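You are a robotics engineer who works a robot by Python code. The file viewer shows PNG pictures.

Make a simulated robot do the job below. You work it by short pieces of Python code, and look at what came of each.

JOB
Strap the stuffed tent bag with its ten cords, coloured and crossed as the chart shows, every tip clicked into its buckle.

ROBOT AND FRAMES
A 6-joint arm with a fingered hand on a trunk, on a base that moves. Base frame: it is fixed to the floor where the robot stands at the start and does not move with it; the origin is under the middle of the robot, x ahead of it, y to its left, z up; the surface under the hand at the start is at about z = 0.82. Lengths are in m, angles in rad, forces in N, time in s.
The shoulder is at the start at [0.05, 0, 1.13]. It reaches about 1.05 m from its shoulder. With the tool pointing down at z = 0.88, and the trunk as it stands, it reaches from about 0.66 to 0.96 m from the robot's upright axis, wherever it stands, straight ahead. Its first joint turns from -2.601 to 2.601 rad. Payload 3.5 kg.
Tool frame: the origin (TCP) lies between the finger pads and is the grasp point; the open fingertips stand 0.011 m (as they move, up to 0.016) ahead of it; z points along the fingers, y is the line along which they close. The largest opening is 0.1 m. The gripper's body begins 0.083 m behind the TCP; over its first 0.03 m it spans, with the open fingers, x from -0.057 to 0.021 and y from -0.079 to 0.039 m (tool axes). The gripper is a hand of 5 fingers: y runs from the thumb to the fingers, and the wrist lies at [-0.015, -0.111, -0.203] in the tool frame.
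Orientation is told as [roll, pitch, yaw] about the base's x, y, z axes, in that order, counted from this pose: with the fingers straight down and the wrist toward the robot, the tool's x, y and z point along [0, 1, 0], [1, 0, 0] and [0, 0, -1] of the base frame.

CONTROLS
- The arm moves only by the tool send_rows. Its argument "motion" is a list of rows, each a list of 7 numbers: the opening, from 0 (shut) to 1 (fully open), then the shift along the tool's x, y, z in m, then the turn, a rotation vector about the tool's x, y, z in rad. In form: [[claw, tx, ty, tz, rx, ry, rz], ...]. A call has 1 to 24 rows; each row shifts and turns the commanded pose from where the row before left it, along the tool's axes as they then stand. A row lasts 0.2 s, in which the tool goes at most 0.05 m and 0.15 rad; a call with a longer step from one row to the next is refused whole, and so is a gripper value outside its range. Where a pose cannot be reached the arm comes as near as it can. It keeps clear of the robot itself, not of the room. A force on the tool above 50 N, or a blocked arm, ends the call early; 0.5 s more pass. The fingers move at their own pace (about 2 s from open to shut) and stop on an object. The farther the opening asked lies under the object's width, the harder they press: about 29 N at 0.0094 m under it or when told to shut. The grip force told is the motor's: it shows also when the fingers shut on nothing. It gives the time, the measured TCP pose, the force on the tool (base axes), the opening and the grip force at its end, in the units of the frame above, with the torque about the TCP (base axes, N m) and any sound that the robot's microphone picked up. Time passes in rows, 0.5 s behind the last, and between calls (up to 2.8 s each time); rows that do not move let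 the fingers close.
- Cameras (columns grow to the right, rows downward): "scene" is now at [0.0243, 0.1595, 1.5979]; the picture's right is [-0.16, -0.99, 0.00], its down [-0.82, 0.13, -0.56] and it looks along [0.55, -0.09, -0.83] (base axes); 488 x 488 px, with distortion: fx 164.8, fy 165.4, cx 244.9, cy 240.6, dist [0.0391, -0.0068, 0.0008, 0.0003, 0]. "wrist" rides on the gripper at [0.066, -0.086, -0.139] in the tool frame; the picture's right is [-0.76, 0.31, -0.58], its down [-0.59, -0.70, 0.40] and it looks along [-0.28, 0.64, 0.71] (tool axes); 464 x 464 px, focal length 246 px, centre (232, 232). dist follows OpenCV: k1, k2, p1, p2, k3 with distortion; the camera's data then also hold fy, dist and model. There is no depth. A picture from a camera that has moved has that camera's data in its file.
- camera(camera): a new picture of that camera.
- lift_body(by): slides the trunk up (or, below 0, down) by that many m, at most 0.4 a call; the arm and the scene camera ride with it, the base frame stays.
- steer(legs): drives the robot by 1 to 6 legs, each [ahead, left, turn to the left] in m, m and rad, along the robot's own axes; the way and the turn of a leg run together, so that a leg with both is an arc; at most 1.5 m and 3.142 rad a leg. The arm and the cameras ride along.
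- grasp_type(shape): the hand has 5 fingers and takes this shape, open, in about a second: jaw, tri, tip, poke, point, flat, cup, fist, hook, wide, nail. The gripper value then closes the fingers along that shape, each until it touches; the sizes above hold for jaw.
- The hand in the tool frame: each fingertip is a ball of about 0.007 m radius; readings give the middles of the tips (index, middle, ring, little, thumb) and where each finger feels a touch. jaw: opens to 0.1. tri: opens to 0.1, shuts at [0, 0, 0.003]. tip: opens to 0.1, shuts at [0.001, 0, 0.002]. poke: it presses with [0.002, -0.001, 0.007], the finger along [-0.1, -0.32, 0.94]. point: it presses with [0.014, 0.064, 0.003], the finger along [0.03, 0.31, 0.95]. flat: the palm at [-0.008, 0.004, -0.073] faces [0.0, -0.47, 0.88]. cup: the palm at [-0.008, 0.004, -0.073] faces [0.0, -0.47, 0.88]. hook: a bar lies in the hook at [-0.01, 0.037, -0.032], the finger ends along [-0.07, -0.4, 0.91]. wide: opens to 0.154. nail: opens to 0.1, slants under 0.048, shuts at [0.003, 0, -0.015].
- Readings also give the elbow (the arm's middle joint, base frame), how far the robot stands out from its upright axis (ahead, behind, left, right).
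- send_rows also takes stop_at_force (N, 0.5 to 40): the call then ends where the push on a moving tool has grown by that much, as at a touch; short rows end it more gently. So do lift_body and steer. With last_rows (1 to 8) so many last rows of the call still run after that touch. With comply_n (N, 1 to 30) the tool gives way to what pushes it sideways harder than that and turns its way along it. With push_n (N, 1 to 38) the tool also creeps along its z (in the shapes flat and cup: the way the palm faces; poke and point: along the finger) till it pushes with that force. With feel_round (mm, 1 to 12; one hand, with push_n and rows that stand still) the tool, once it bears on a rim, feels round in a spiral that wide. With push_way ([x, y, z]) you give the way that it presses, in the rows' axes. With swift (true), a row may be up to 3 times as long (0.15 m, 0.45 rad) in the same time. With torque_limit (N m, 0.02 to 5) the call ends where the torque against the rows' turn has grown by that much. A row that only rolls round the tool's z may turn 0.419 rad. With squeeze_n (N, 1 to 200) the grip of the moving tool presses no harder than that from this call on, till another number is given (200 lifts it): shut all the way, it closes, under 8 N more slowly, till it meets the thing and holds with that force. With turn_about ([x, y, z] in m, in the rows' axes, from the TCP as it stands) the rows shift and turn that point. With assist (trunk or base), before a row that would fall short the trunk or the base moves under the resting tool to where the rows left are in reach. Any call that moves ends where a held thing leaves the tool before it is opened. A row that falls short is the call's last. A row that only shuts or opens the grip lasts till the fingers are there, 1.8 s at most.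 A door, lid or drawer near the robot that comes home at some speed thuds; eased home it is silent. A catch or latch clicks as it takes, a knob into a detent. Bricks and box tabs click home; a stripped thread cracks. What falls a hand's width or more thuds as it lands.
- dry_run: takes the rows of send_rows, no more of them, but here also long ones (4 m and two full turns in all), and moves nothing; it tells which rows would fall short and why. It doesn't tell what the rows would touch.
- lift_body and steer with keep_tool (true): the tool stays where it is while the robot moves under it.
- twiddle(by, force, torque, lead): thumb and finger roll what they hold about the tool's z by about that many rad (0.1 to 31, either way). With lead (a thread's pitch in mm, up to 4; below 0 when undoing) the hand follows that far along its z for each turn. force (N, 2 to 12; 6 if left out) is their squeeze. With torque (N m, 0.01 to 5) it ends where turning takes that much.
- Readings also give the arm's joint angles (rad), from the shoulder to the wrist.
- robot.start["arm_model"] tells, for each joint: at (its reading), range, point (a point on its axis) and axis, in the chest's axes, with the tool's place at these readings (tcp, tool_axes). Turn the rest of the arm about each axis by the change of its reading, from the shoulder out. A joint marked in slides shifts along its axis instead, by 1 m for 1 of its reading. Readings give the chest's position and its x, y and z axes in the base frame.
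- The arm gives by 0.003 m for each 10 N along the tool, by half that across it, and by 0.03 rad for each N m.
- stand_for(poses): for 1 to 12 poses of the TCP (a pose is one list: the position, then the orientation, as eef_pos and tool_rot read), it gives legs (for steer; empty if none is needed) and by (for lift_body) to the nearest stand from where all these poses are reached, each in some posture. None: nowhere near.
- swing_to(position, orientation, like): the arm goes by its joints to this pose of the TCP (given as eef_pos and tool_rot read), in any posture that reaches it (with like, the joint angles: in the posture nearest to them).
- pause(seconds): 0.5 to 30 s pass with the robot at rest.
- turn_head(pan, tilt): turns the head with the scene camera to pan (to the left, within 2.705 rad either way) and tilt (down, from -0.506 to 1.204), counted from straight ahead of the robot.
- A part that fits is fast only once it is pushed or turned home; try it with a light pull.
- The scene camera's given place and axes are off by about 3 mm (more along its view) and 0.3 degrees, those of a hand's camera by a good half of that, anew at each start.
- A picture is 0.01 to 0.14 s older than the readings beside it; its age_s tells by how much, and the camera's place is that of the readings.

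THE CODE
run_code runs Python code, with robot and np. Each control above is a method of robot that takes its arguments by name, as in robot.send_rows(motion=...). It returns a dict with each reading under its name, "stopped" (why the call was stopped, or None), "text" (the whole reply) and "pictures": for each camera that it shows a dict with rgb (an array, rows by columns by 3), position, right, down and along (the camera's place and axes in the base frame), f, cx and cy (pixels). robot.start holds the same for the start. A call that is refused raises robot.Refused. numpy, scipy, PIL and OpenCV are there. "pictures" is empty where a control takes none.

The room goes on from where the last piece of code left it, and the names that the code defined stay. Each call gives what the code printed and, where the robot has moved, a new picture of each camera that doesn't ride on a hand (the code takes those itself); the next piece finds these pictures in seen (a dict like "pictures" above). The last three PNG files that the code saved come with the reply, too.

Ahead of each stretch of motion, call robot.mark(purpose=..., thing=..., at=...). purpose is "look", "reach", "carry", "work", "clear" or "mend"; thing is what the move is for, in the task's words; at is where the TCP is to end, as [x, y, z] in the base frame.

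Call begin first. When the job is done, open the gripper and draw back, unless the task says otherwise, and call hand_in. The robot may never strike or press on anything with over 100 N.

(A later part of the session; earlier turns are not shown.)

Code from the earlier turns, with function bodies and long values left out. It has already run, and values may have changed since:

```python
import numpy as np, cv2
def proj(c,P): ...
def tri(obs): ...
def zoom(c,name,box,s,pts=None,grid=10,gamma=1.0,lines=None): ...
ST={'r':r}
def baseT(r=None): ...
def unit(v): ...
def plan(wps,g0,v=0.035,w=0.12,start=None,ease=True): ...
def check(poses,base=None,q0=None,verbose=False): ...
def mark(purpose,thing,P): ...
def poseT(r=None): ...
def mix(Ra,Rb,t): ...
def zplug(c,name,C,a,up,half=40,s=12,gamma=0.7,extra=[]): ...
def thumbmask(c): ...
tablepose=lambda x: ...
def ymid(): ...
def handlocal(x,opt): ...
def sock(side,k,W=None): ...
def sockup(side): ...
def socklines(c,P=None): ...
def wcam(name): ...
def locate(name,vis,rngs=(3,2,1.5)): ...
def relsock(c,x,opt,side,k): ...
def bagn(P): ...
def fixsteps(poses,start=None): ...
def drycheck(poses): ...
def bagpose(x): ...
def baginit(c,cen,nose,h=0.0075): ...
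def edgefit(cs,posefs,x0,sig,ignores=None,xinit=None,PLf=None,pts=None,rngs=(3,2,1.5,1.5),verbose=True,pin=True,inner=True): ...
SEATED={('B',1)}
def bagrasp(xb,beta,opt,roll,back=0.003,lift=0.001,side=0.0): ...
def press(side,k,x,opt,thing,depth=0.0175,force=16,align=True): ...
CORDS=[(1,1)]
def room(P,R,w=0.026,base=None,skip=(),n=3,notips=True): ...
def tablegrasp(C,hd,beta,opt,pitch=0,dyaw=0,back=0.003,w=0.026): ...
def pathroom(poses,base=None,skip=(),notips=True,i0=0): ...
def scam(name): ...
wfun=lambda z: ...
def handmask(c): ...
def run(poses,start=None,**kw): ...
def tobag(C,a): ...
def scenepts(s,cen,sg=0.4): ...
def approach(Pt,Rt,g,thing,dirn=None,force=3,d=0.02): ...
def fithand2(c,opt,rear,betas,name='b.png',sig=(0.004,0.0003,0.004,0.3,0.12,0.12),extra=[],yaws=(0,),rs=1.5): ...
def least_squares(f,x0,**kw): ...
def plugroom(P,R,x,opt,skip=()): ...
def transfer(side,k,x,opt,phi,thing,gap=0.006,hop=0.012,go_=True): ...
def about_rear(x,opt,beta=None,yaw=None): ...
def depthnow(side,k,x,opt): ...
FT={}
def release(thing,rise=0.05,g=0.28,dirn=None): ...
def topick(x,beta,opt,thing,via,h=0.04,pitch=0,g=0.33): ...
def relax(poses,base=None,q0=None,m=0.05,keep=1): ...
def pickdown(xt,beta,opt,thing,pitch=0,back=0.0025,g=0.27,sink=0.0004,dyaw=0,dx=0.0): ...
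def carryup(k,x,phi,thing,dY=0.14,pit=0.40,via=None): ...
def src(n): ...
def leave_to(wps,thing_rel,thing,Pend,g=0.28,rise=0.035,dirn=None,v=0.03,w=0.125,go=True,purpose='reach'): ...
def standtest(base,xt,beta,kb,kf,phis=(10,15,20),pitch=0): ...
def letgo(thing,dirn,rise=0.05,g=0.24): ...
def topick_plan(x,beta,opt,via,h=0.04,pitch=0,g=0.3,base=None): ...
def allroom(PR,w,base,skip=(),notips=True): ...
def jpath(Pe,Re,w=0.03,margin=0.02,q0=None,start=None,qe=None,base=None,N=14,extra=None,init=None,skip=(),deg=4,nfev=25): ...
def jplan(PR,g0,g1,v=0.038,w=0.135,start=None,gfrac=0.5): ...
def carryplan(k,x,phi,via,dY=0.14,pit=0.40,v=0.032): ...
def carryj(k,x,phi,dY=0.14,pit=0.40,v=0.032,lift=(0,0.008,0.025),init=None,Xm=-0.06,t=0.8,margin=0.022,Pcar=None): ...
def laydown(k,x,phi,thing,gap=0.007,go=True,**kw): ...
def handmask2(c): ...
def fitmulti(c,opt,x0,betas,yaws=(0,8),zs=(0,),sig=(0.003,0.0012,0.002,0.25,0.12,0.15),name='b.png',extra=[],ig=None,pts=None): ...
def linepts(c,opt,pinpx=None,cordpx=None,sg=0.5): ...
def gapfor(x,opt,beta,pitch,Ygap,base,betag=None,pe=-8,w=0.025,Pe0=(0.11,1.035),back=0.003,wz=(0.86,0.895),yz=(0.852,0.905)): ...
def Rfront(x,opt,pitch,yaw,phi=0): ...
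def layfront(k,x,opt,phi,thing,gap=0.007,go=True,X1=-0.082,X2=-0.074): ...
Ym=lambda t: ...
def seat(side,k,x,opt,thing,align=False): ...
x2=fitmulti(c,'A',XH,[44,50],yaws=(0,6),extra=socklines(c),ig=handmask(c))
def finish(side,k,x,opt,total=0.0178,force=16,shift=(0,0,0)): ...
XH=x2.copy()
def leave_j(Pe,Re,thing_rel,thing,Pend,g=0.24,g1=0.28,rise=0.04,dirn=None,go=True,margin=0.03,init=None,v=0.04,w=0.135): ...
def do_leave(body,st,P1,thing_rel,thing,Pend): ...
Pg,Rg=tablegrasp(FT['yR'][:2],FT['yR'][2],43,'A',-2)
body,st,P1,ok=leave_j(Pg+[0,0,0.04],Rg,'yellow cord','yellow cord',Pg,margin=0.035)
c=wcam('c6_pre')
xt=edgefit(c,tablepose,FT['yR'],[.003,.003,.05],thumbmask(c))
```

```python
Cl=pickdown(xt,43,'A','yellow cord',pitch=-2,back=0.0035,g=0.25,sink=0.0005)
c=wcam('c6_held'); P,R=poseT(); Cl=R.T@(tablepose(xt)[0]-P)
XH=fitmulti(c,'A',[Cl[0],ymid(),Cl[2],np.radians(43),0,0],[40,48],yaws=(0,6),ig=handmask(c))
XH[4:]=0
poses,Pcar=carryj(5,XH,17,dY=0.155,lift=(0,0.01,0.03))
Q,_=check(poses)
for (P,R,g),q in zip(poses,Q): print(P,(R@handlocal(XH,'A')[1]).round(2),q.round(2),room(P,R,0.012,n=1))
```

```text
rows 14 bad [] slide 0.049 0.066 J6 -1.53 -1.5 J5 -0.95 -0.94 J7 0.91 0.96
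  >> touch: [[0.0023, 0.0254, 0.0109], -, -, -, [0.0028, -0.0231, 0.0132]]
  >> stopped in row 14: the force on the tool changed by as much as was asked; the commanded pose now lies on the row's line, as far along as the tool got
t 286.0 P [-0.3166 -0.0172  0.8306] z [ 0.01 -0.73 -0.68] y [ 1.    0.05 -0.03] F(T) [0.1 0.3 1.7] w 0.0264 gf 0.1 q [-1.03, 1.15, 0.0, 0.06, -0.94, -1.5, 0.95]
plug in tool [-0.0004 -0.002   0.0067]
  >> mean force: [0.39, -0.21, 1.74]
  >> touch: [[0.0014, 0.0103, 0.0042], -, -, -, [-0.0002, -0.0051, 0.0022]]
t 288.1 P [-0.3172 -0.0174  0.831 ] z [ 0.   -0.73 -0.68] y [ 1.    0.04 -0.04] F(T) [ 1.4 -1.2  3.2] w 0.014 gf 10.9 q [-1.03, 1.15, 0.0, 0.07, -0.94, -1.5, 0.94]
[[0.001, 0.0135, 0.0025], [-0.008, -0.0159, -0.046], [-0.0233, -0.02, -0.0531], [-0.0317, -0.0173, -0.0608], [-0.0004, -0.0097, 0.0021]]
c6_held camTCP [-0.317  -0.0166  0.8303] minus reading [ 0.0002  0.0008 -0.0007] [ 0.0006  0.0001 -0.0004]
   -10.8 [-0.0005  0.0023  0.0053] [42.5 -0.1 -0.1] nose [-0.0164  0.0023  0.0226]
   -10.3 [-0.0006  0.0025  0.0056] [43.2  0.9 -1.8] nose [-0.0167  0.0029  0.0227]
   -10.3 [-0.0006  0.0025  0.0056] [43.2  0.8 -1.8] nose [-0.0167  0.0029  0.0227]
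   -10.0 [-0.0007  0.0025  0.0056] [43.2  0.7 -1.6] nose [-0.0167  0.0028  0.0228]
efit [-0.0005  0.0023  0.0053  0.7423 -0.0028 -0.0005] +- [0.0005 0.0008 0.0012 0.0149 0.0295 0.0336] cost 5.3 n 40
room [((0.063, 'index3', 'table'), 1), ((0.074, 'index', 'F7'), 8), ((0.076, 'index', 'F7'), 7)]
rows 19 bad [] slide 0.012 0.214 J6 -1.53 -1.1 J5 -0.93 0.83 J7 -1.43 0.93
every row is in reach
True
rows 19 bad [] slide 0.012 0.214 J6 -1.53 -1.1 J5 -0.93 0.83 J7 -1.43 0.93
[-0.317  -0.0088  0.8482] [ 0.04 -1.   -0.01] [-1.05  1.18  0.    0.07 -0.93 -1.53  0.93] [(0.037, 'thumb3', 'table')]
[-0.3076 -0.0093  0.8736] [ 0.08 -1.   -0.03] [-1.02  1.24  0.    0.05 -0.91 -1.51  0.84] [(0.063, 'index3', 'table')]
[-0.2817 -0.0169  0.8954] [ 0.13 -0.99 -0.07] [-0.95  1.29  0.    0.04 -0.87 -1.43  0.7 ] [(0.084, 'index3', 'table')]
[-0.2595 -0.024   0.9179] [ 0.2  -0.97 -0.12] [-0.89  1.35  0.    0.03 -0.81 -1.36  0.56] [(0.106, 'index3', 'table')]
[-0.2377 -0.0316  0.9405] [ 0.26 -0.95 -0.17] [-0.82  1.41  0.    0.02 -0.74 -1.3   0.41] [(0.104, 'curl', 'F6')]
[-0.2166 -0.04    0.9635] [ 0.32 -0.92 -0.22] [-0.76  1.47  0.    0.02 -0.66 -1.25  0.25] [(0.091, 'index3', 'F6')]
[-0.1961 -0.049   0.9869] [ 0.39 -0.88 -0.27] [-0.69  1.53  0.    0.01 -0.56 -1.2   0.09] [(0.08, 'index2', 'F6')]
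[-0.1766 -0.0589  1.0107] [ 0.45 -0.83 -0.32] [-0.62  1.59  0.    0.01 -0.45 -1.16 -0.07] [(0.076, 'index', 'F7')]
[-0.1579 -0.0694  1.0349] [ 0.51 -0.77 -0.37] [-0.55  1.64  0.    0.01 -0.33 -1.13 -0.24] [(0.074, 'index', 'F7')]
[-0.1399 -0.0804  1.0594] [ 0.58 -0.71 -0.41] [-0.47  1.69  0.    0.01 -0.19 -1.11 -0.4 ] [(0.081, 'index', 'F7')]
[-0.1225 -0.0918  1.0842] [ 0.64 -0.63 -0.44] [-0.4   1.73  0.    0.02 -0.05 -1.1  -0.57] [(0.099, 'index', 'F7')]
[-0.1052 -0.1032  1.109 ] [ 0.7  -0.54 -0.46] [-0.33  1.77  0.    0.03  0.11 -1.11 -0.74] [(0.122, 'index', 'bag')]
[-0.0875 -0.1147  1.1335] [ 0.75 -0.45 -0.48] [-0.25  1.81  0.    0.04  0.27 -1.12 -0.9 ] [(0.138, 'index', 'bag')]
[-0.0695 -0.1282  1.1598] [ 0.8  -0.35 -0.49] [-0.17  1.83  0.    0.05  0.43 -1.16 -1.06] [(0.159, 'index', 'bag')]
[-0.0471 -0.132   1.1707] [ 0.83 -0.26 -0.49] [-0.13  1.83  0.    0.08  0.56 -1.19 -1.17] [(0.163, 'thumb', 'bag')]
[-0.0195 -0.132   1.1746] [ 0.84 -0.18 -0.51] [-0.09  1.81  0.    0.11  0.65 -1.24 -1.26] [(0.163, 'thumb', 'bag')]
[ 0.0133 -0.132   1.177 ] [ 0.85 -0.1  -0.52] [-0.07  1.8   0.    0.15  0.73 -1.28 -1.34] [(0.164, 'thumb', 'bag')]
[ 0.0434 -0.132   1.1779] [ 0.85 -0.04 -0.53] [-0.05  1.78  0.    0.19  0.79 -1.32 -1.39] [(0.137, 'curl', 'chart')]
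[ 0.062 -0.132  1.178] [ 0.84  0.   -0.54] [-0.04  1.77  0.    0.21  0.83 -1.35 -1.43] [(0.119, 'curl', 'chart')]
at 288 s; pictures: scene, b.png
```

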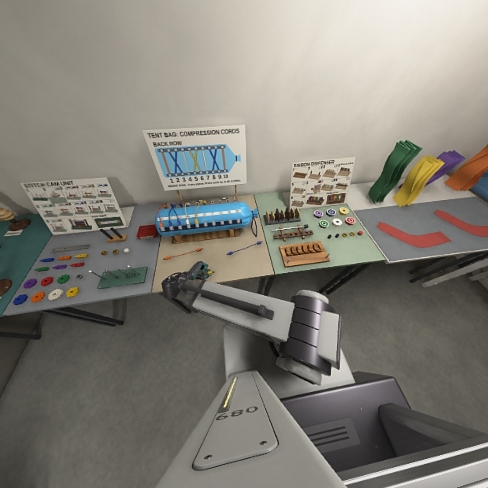

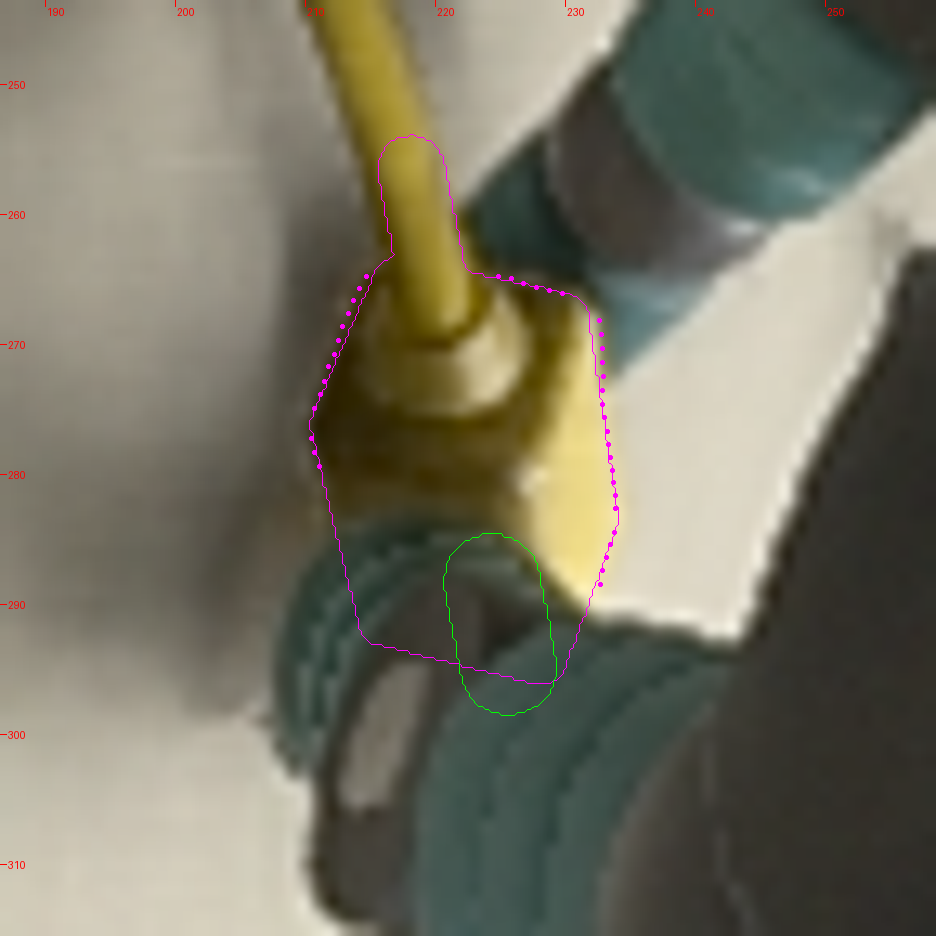

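```python
poses,Pcar=carryj(5,XH,17,dY=0.165,lift=(0,0.01,0.03))
mark('carry','yellow cord',Pcar); r=run(poses)
c=wcam('c6_up'); zoom(c,'a.png',(0,0,464,464),2)
x2=fitmulti(c,'A',XH,[42,50],yaws=(0,6),ig=handmask(c))
s=scam('s6_up'); zoom(s,'c.png',(170,150,250,230),12,gamma=0.8)
```

```text
room [((0.061, 'index3', 'table'), 1), ((0.073, 'index', 'F7'), 8), ((0.075, 'index', 'F7'), 9)]
rows 20 bad [] slide 0.011 0.214 J6 -1.53 -1.1 J5 -0.93 0.83 J7 -1.43 0.93
every row is in reach
True
  >> touch: [[0.0032, 0.0079, 0.0034], -, -, -, [0.0012, -0.0062, 0.0022]]
t 292.7 P [ 0.0626 -0.1421  1.1771] z [ 0.28  0.2  -0.94] y [0.15 0.96 0.25] F(T) [-0.2 -0.  -0.8] w 0.0083 gf 8.4 q [-0.02, 1.77, 0.0, 0.22, 0.84, -1.36, -1.44]
c6_up camTCP [ 0.0623 -0.1419  1.178 ] minus reading [-0.0002  0.0002  0.0009] [0.0011 0.001  0.0002]
   -12.2 [0.0006 0.0017 0.0057] [46.1  0.9 -2.9] nose [-0.0164  0.002   0.022 ]
   -12.2 [0.0006 0.0017 0.0057] [46.1  1.  -2.9] nose [-0.0164  0.0021  0.022 ]
   -12.2 [0.0006 0.0017 0.0057] [46.1  0.9 -2.9] nose [-0.0164  0.002   0.022 ]
   -12.1 [0.0006 0.0017 0.0057] [46.1  1.  -2.9] nose [-0.0164  0.0021  0.022 ]
efit [ 0.0006  0.0017  0.0057  0.805   0.018  -0.0514] +- [0.0005 0.0008 0.0012 0.014  0.0272 0.0324] cost 3.5 n 39
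at 294 s; pictures: scene, a.png, b.png, c.png
```

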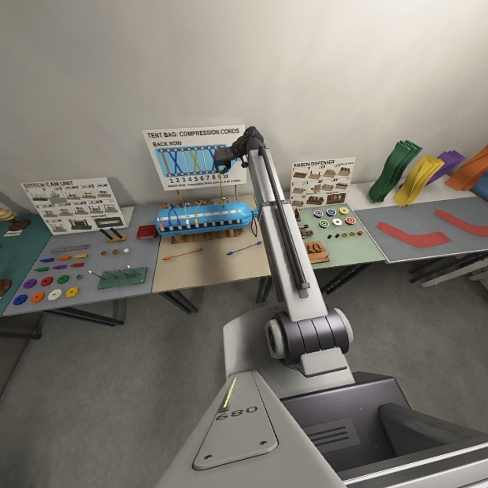

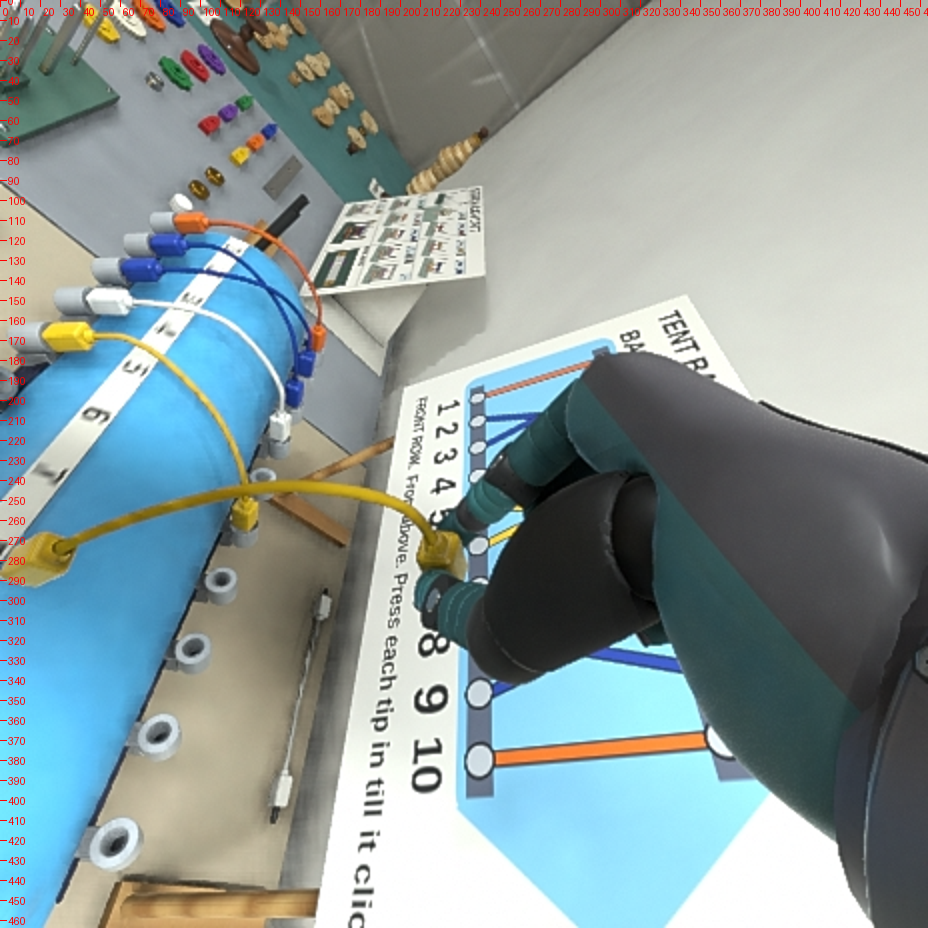

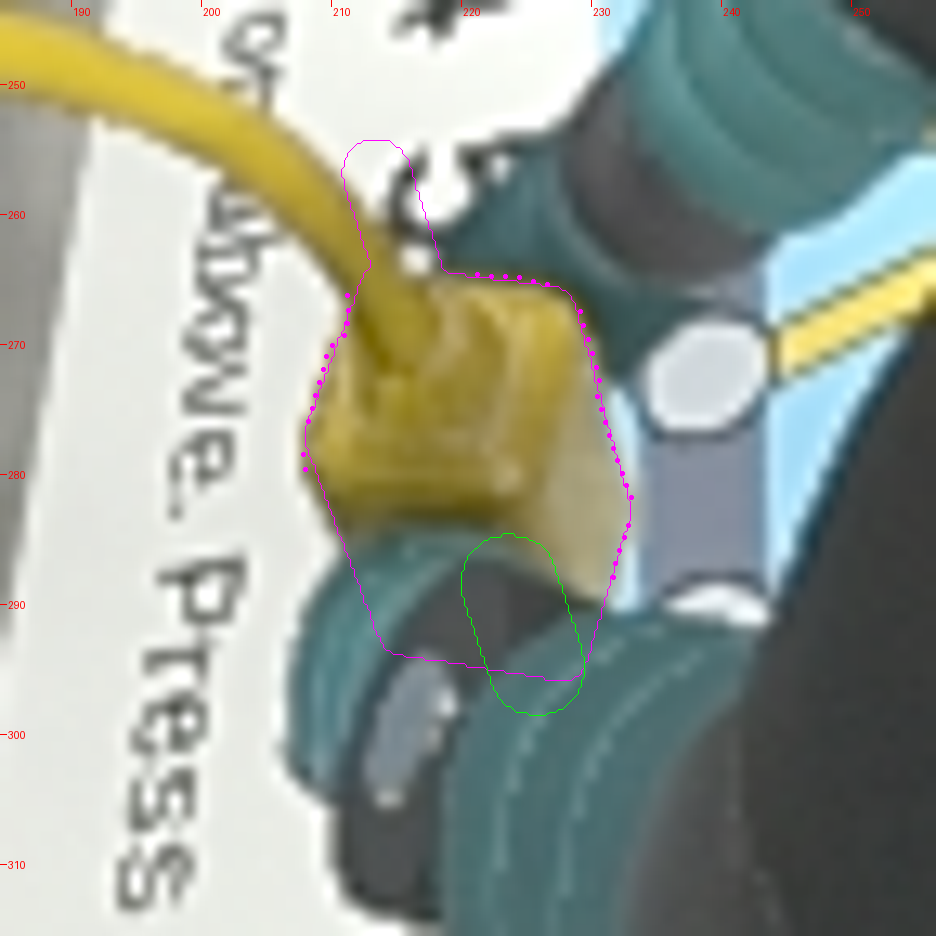

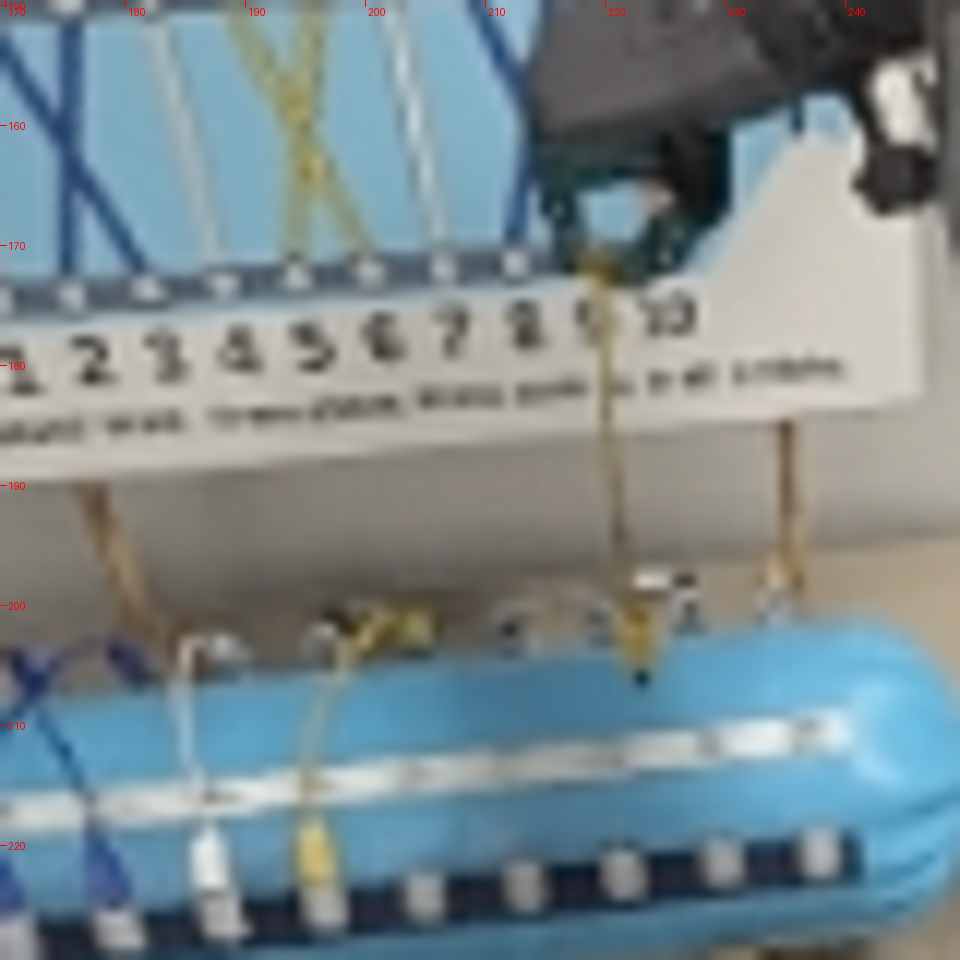

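```python
print(tri([(c,20,278),(s,222.5,202.5)]),poseT()[0])
XH=x2.copy(); XH[4:]=0
r=laydown(5,XH,17,'yellow cord')
c=wcam('c6_lay'); zoom(c,'a.png',(0,0,464,464),2,lines=socklines(c)); c=locate('c6_lay',['B7'])
x2=fitmulti(c,'A',XH,[42,50],yaws=(0,6),extra=socklines(c),ig=handmask(c)); relsock(c,x2,'A','B',5)
```

```text
(array([-0.0244, -0.1363,  1.0513]), [0.0015130443929044235, 0.0015130443929044027]) [ 0.0623 -0.1419  1.178 ]
room [((0.006, 'thumb3', 'cord5'), 16), ((0.007, 'thumb2', 'cord5'), 15), ((0.009, 'thumb2', 'cord5'), 14)]
[(0.0261, 'cord5'), (0.024, 'cord5'), (0.0267, 'cord5'), (0.021, 'bag'), (0.0147, 'bag'), (0.007, 'B5')]
rows 17 bad [] slide 0.218 0.302 J6 -1.38 -1.36 J5 0.82 0.84 J7 -1.44 -1.12
every row is in reach
  >> touch: [[0.0015, 0.0082, 0.0034], -, -, -, [0.0, -0.0059, 0.0032]]
t 298.0 P [0.0614 0.0192 1.0014] z [-0.18  0.22 -0.96] y [0.24 0.96 0.17] F(T) [-0.5 -0.5 -0.2] w 0.0078 gf 8.6 q [-0.22, 1.53, 0.0, 0.3, 0.84, -1.37, -1.14]
c6_lay camTCP [0.0623 0.02   1.0018] minus reading [0.001  0.0008 0.0004] [-0.0021 -0.0014  0.    ]
locate [-0.0003 -0.0003 -0.0002 -0.0002  0.0003 -0.0001] n 35 med 0.11
   -13.6 [0.0001 0.0009 0.0052] [49.2  0.9  1.8] nose [-0.0177  0.0013  0.0205]
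   -13.5 [0.0001 0.0009 0.0051] [49.2  1.1  1.7] nose [-0.0176  0.0014  0.0205]
   -13.2 [0.0001 0.0009 0.0052] [49.1  0.7  2. ] nose [-0.0177  0.0012  0.0206]
   -13.2 [0.0001 0.0009 0.0052] [49.2  0.7  2. ] nose [-0.0177  0.0012  0.0206]
efit [0.0001 0.0009 0.0052 0.8594 0.0154 0.0321] +- [0.0005 0.0007 0.001  0.0166 0.0222 0.039 ] cost 2.5 n 40
nose: depth -0.0062 radial 0.0028 lateral(Y) -0.0007; axis err radial 3.1 lateral 0.2 deg
at 298 s; pictures: scene, a.png, b.png
```

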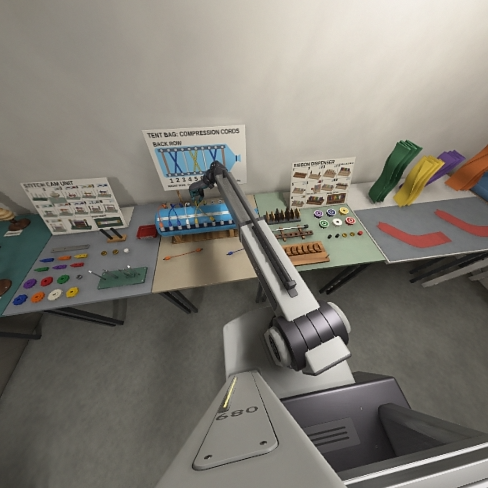

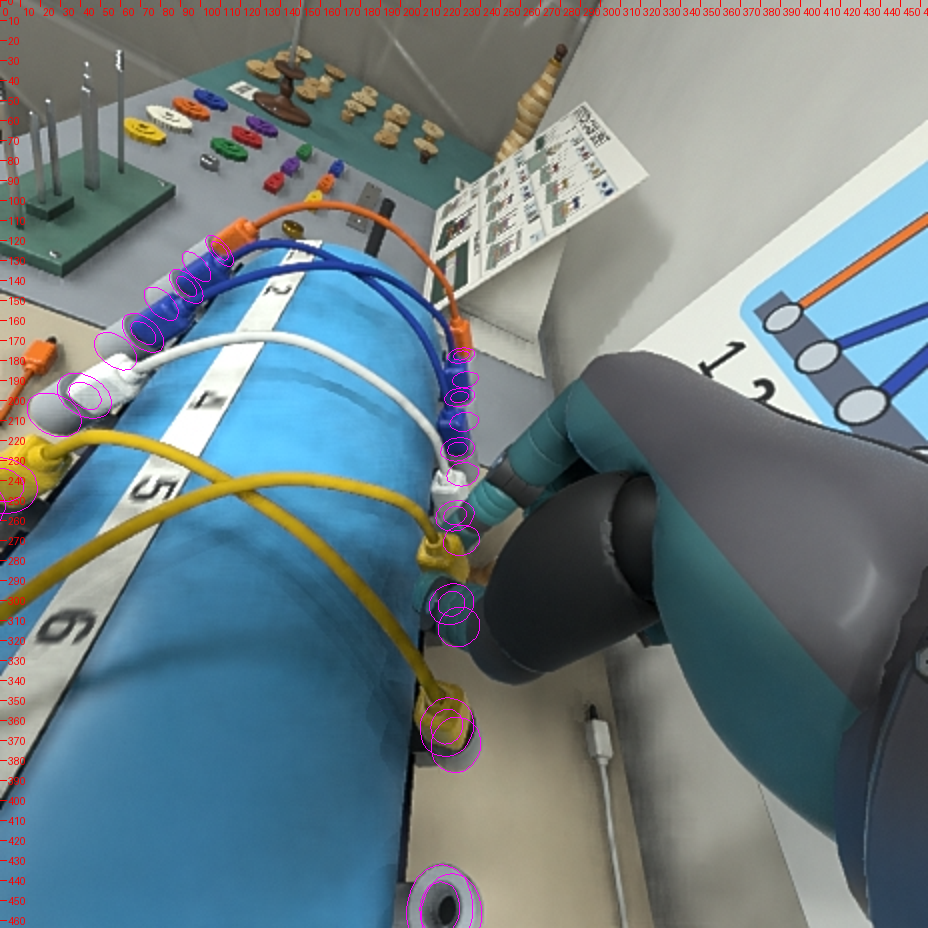

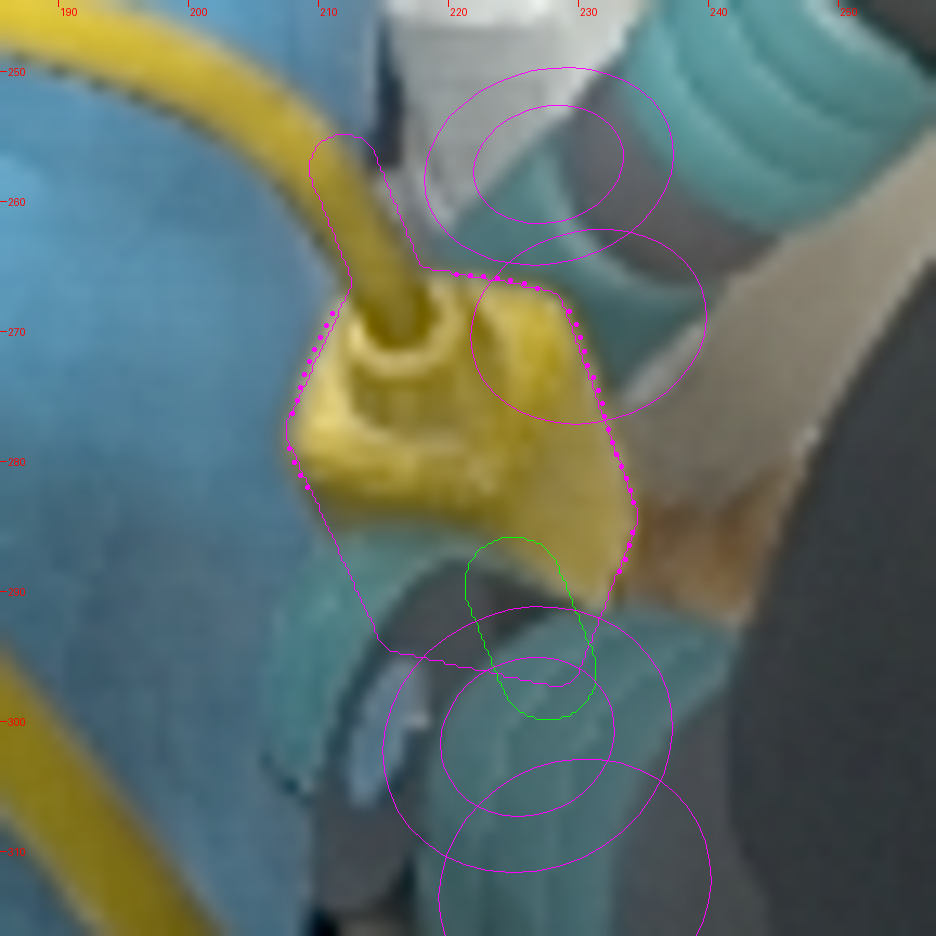

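```python
XH=x2.copy()
def seat(side,k,x,opt,thing,align=False):
    m,d=sock(side,k)
    r=press(side,k,x,opt,thing,depth=0.007,force=5,align=align); dep=depthnow(side,k,x,opt); print('depth',round(dep,4))
    if r['stopped'] and dep<0.0038: print('NOT IN'); return r
    P0,Rc=ST['cmd'] or poseT(); L=0.0178-(0.007 if ST['cmd'] else dep); n=int(np.ceil(L/0.0016))
    r=run([(P0+d*L*(i+1)/n,Rc,0) for i in range(n)],start=(P0,Rc),stop_at_force=16); print('depth',round(depthnow(side,k,x,opt),4))
    if 'snap' in str(r.get('heard')): SEATED.add((side,k))
    return r
r=seat('B',5,XH,'A','yellow cord')
c=wcam('c6_in'); zoom(c,'a.png',(130,200,330,400),5,gamma=0.7)
s=scam('s6_free'); u,v=np.round(proj(s,np.array([sock('F',6)[0]]))[0]).astype(int); zoom(s,'b.png',(u-24,v-26,u+24,v+14),20,gamma=0.9)
```

```text
rows 5 bad [] slide 0.305 0.31 J6 -1.36 -1.36 J5 0.83 0.84 J7 -1.15 -1.14
  >> touch: [[0.0007, 0.0077, 0.0022], -, -, -, [0.0009, -0.0059, 0.0024]]
t 299.5 P [0.0657 0.0207 0.9906] z [-0.18  0.22 -0.96] y [0.24 0.96 0.17] F(T) [-2.8 -0.1  4.1] w 0.0107 gf 18.1 q [-0.22, 1.52, 0.0, 0.31, 0.84, -1.36, -1.16]
depth 0.0049
  >> touch: [[0.0019, 0.0088, 0.0033], -, -, -, [0.0017, -0.0051, 0.0021]]
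t 301.0 P [0.0684 0.0202 0.9862] z [-0.18  0.22 -0.96] y [0.24 0.96 0.17] F(T) [-6.5  0.5 11.4] w 0.0099 gf 20.0 q [-0.22, 1.51, 0.0, 0.31, 0.84, -1.35, -1.16]
depth 0.0101
c6_in camTCP [0.0695 0.0222 0.9867] minus reading [0.0011 0.002  0.0005] [ 0.0005 -0.0002  0.0019]
at 301 s; pictures: scene, a.png, b.png
```

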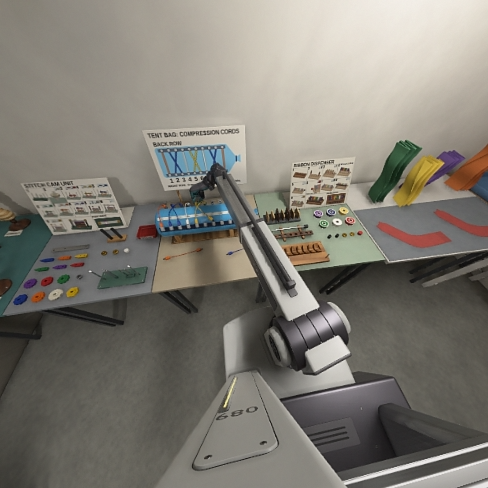

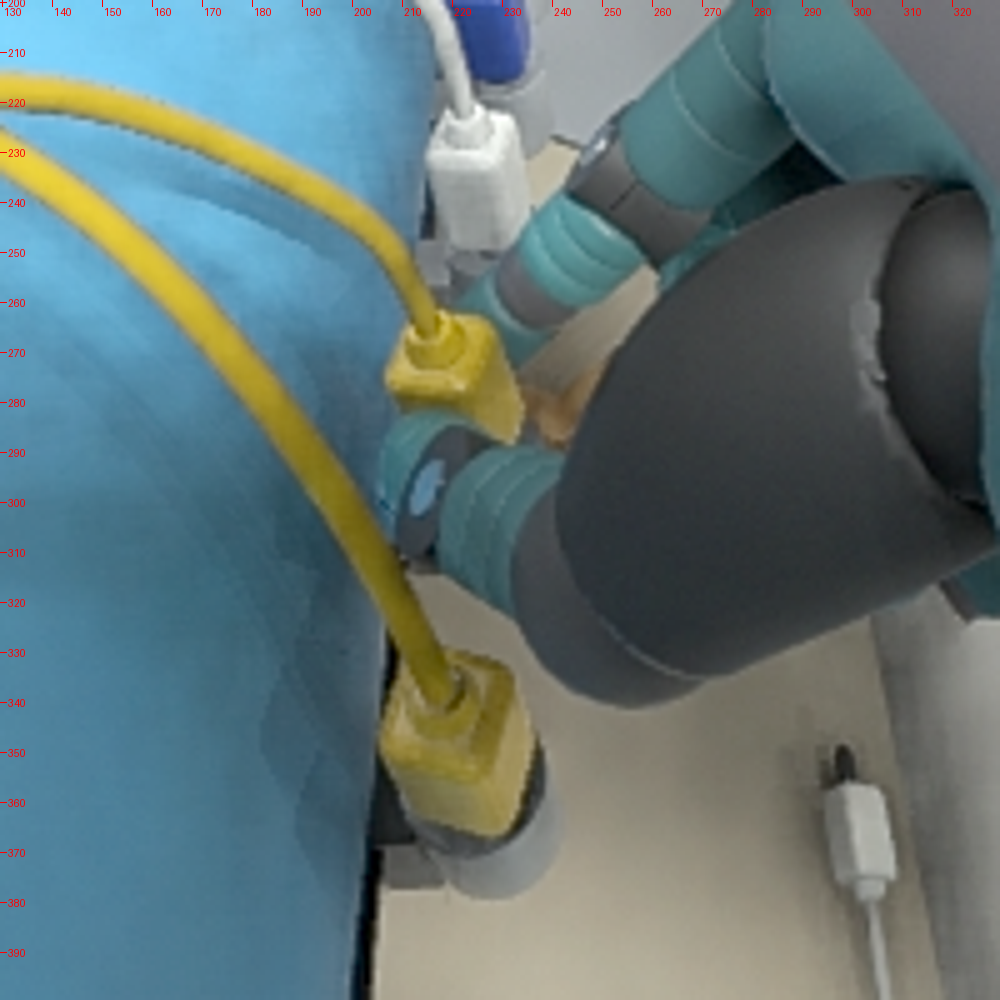

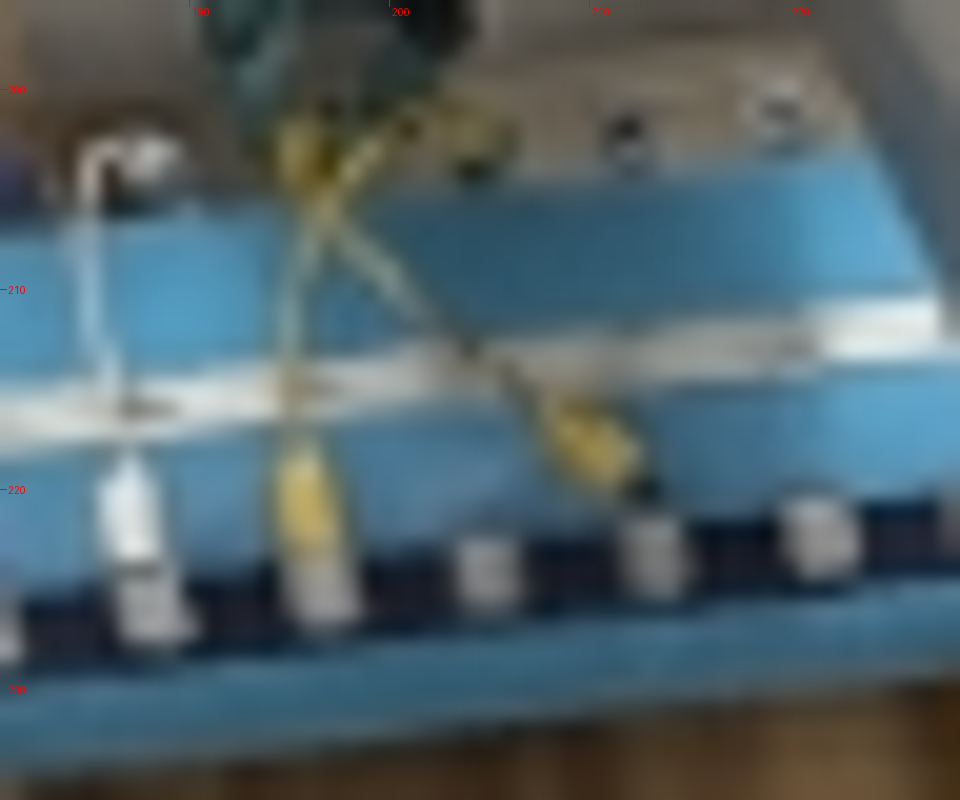

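```python
cmd=ST['cmd']; c=locate('c6_in',['B7'])
x2=fitmulti(c,'A',XH,[44,50],yaws=(0,6),extra=socklines(c),ig=handmask(c)); relsock(c,x2,'A','B',5); print(cmd[0],poseT()[0])
```

```text
no sockets
   -12.7 [0.0021 0.0017 0.0037] [51.6 -0.3  0.2] nose [-0.0163  0.0016  0.0183]
   -12.7 [0.0021 0.0017 0.0037] [51.7 -0.2 -0. ] nose [-0.0164  0.0017  0.0183]
   -12.7 [0.0021 0.0017 0.0037] [51.5 -0.3  0.3] nose [-0.0163  0.0016  0.0183]
   -12.6 [0.0021 0.0017 0.0037] [51.5 -0.3  0.4] nose [-0.0163  0.0016  0.0183]
efit [ 0.0021  0.0017  0.0037  0.9011 -0.0048  0.0023] +- [0.0005 0.0008 0.0011 0.0237 0.031  0.0372] cost 1.7 n 36
nose: depth 0.0077 radial 0.0014 lateral(Y) 0.0021; axis err radial 5.1 lateral -1.4 deg
[0.0733 0.0204 0.9802] [0.0695 0.0222 0.9867]
at 301 s; pictures: b.png
```

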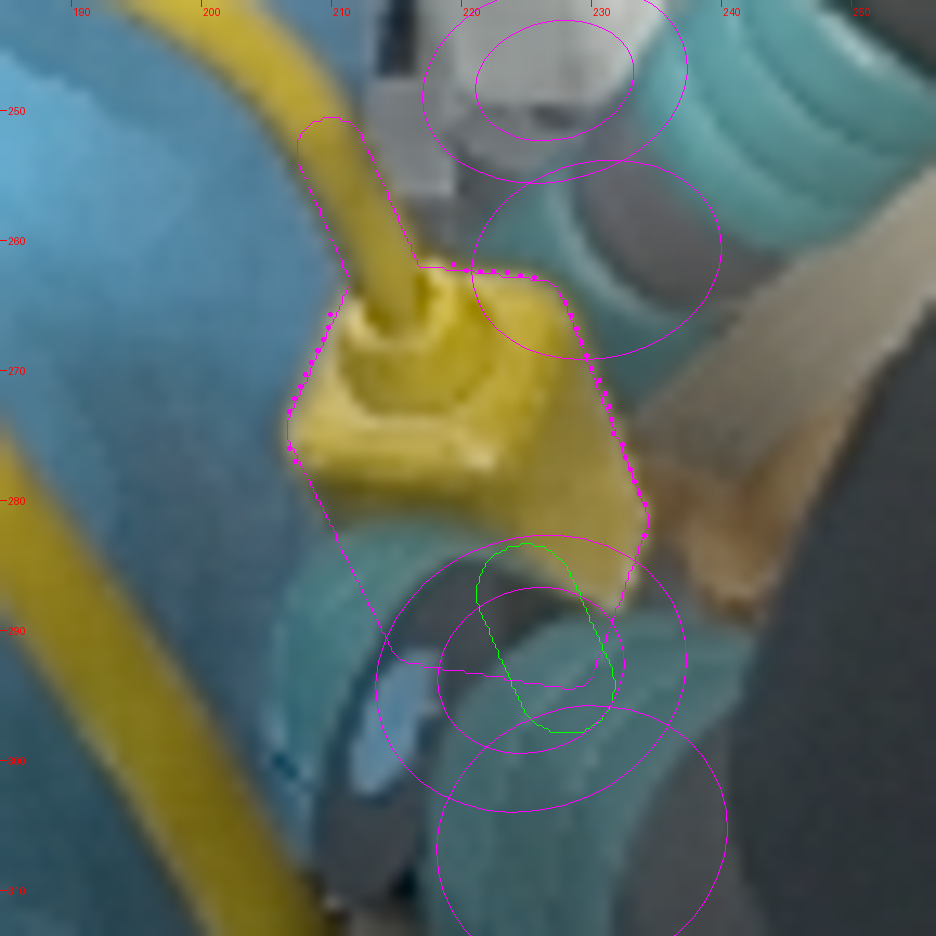

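```python
def more(side,k,L=0.004,shift=(0,0,0),force=10,**kw):
    m,d=sock(side,k); P0,Rc=ST['cmd'] or poseT(); n=int(np.ceil(L/0.0012))
    r=run([(P0+(d*L+np.array(shift))*(i+1)/n,Rc,0) for i in range(n)],start=(P0,Rc),stop_at_force=force,**kw)
    if 'snap' in str(r.get('heard')): SEATED.add((side,k))
    return r
XH=x2.copy(); r=more('B',5,0.004,sockup('B')*0.001); print(depthnow('B',5,XH,'A'))
c=wcam('c6_in2'); zoom(c,'a.png',(130,200,330,400),5,gamma=0.7)
```

```text
>> touch: [[0.0023, 0.0094, 0.0033], -, -, -, [0.0017, -0.0049, 0.0023]]
  >> heard: snap
t 302.1 P [0.0722 0.0205 0.9825] z [-0.18  0.22 -0.96] y [0.24 0.96 0.17] F(T) [-7.1 -0.2 11.7] w 0.0101 gf 20.1 q [-0.22, 1.5, 0.0, 0.32, 0.84, -1.35, -1.17]
0.012739047037024477
c6_in2 camTCP [0.0715 0.02   0.9817] minus reading [-0.0007 -0.0005 -0.0008] [0.0008 0.0013 0.0035]
at 302 s; pictures: scene, a.png
```

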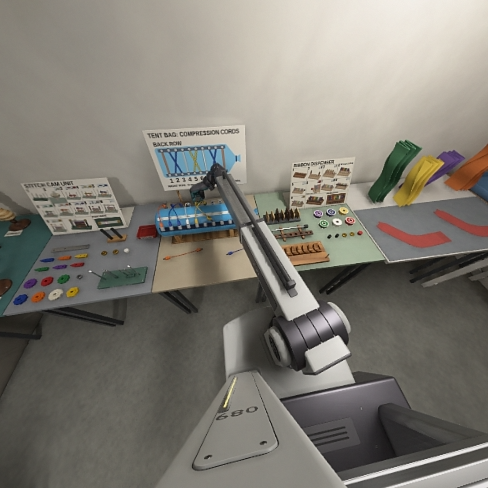

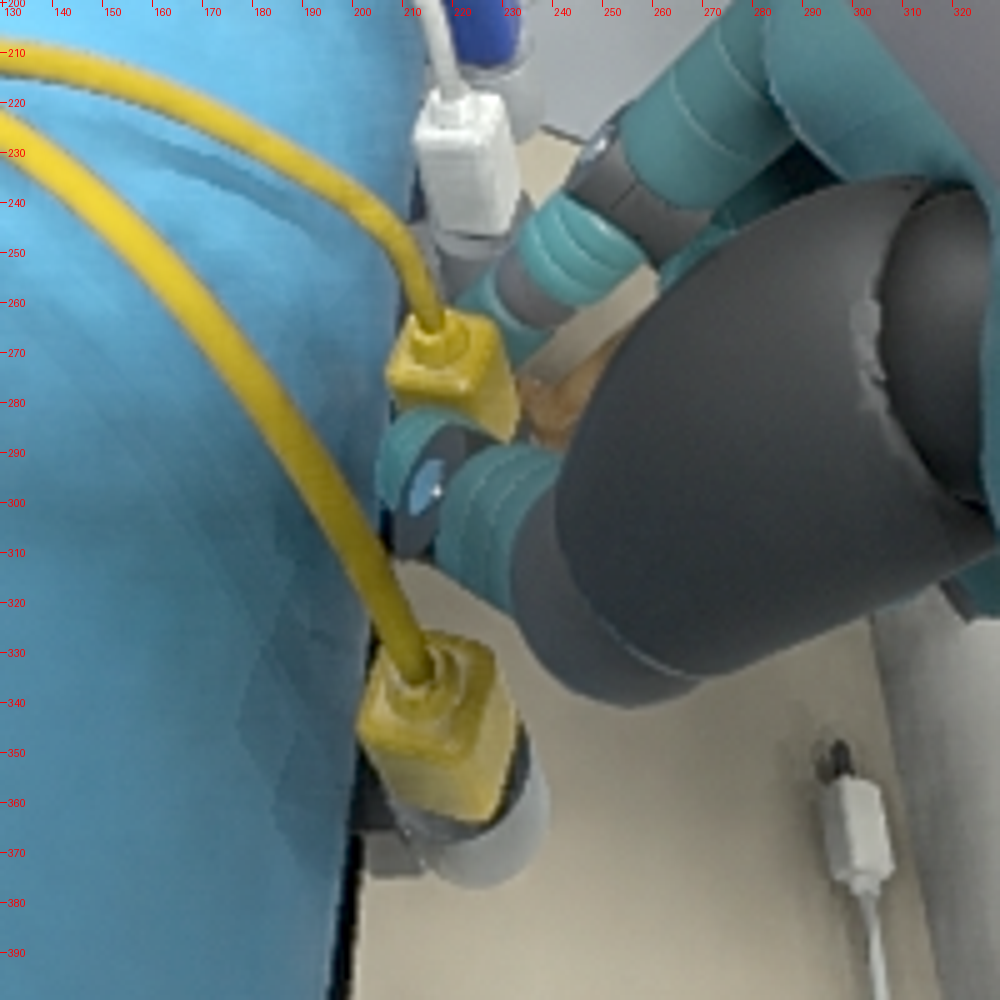

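```python
s=scam('s6_free2'); zoom(s,'b.png',(186,200,226,232),24,gamma=0.9)
scen=np.array([210.0,217.9]); xb=baginit(s,scen,(212.8,220.2),0.011); print(bagpose(xb))
Pg,Rg=bagrasp(xb,68,'B',-3,0.004,0.0); dirn=unit(-Rg[:,2]+bagn(Pg)); Pp=Pg+dirn*0.04; P0,Rc=poseT()
Ym=lambda t:P0[1]+(Pp[1]-P0[1])*t
wps=[([0.035,Ym(0.3),1.085],mix(Rc,Rg,0.35),0.27),([-0.045,Ym(0.85),1.068],mix(Rc,Rg,0.85),0.27),(Pp,Rg,0.27)]
b=leave_to(wps,'yellow cord','yellow cord',Pg,g=0.19,go=False)
print(room(P0,Rc,0.021,notips=False,skip=(('B',5),)),[round(g,3) for _,_,g in b])
```

```text
(array([-0.0622, -0.0551,  0.9839]), array([-0.5334, -0.6897, -0.4897]), array([-0.6762,  0.    ,  0.7367]))
room [((0.027, 'index', 'F6'), 12), ((0.03, 'thumb', 'cord5'), 2), ((0.039, 'index', 'F6'), 11)]
rows 13 bad [] slide 0.154 0.317 J6 -1.59 -1.37 J5 0.24 0.84 J7 -1.91 -1.15
every row is in reach
[(-0.006, 'thumb3', 'plugB6'), (-0.001, 'thumb', 'bag'), (-0.001, 'thumb3', 'cord5')] [0.19, 0.197, 0.22, 0.243, 0.266, 0.27, 0.27, 0.27, 0.27, 0.27, 0.27, 0.27, 0.27]
at 302 s; pictures: scene, b.png
```

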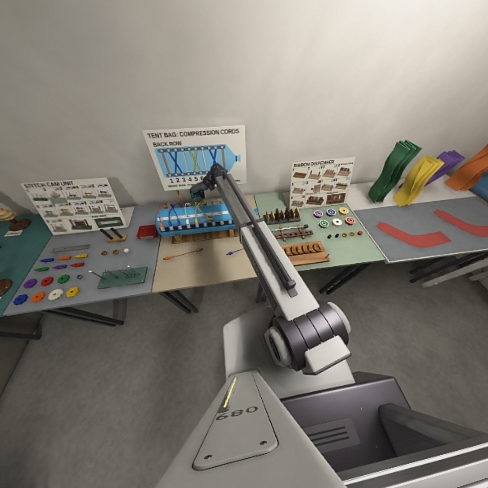

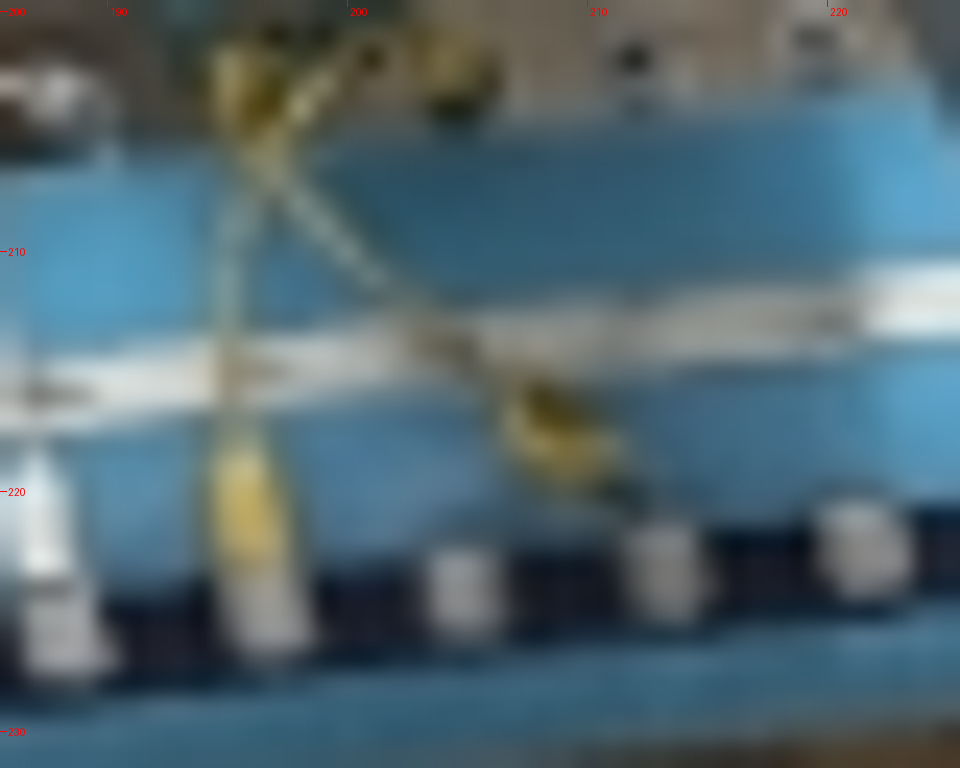

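```python
def leave2(wps,thing_rel,thing,Pend,g=0.18,g1=0.27,rise=0.035,dirn=None,dy=0.0,v=0.03,w=0.125,go=True):
    P0,Rc=poseT(); st=ST['cmd'] or (P0,Rc); dirn=unit(-Rc[:,2]+[0,0,0.6]) if dirn is None else unit(dirn)
    Pa=P0+Rc[:,1]*dy; P1=Pa+dirn*rise
    body=fixsteps(relax(plan([(P1,Rc,g)]+wps,g,v=v,w=w,start=(Pa,Rc)))); body=[(P,R,g if i<3 else g1) for i,(P,R,_) in enumerate(body)]
    pathroom(body,i0=2)
    if not drycheck(body) or not go: return body
    mark('clear',thing_rel,P1); r=run([(Pa,Rc,g),(Pa,Rc,g)],start=st)
    mark('reach',thing,Pend); return run(body,start=(Pa,Rc))
scen=np.array([208.9,217.7]); xb=baginit(s,scen,(211.6,220.1),0.011); print(bagpose(xb))
Pg,Rg=bagrasp(xb,70,'B',-3,0.004,0.0); dirn=unit(-Rg[:,2]+bagn(Pg)); Pp=Pg+dirn*0.04
wps=[([0.035,Ym(0.3),1.085],mix(Rc,Rg,0.35),0.27),([-0.045,Ym(0.85),1.068],mix(Rc,Rg,0.85),0.27),(Pp,Rg,0.27)]
r=leave2(wps,'yellow cord','yellow cord',Pg,dy=0.0025)
c=wcam('c6_pre2'); c=locate('c6_pre2',['F6','F7','F8','F9']); zplug(c,'a.png',*bagpose(xb),extra=socklines(c))
```

```text
(array([-0.0609, -0.0492,  0.985 ]), array([-0.5629, -0.6603, -0.4972]), array([-0.662 ,  0.    ,  0.7495]))
room [((0.028, 'index', 'F6'), 11), ((0.034, 'thumb', 'cord5'), 2), ((0.04, 'index', 'cord5'), 7)]
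rows 12 bad [] slide 0.152 0.318 J6 -1.57 -1.37 J5 0.28 0.84 J7 -1.91 -1.15
every row is in reach
  >> touch: [-, -, -, -, [0.0024, -0.0058, 0.0035]]
t 302.9 P [0.0717 0.0219 0.9826] z [-0.18  0.21 -0.96] y [0.24 0.96 0.17] F(T) [-0.1 -1.1 -0.4] w 0.0131 gf 0.1 q [-0.22, 1.51, 0.0, 0.31, 0.84, -1.35, -1.16]
t 305.7 P [-0.0804 -0.0436  1.0232] z [ 0.41 -0.19 -0.89] y [-0.53  0.75 -0.4 ] F(T) [ 0.4  0.1 -0.3] w 0.0257 gf 0.0 q [-0.37, 1.64, 0.0, 0.15, 0.28, -1.52, -1.92]
c6_pre2 camTCP [-0.0816 -0.0428  1.0223] minus reading [-0.0012  0.0009 -0.0009] [-0.0018  0.0008 -0.0008]
locate [ 0.0004 -0.0005  0.0007 -0.0001 -0.0004 -0.0006] n 166 med 0.23
at 306 s; pictures: scene, a.png
```

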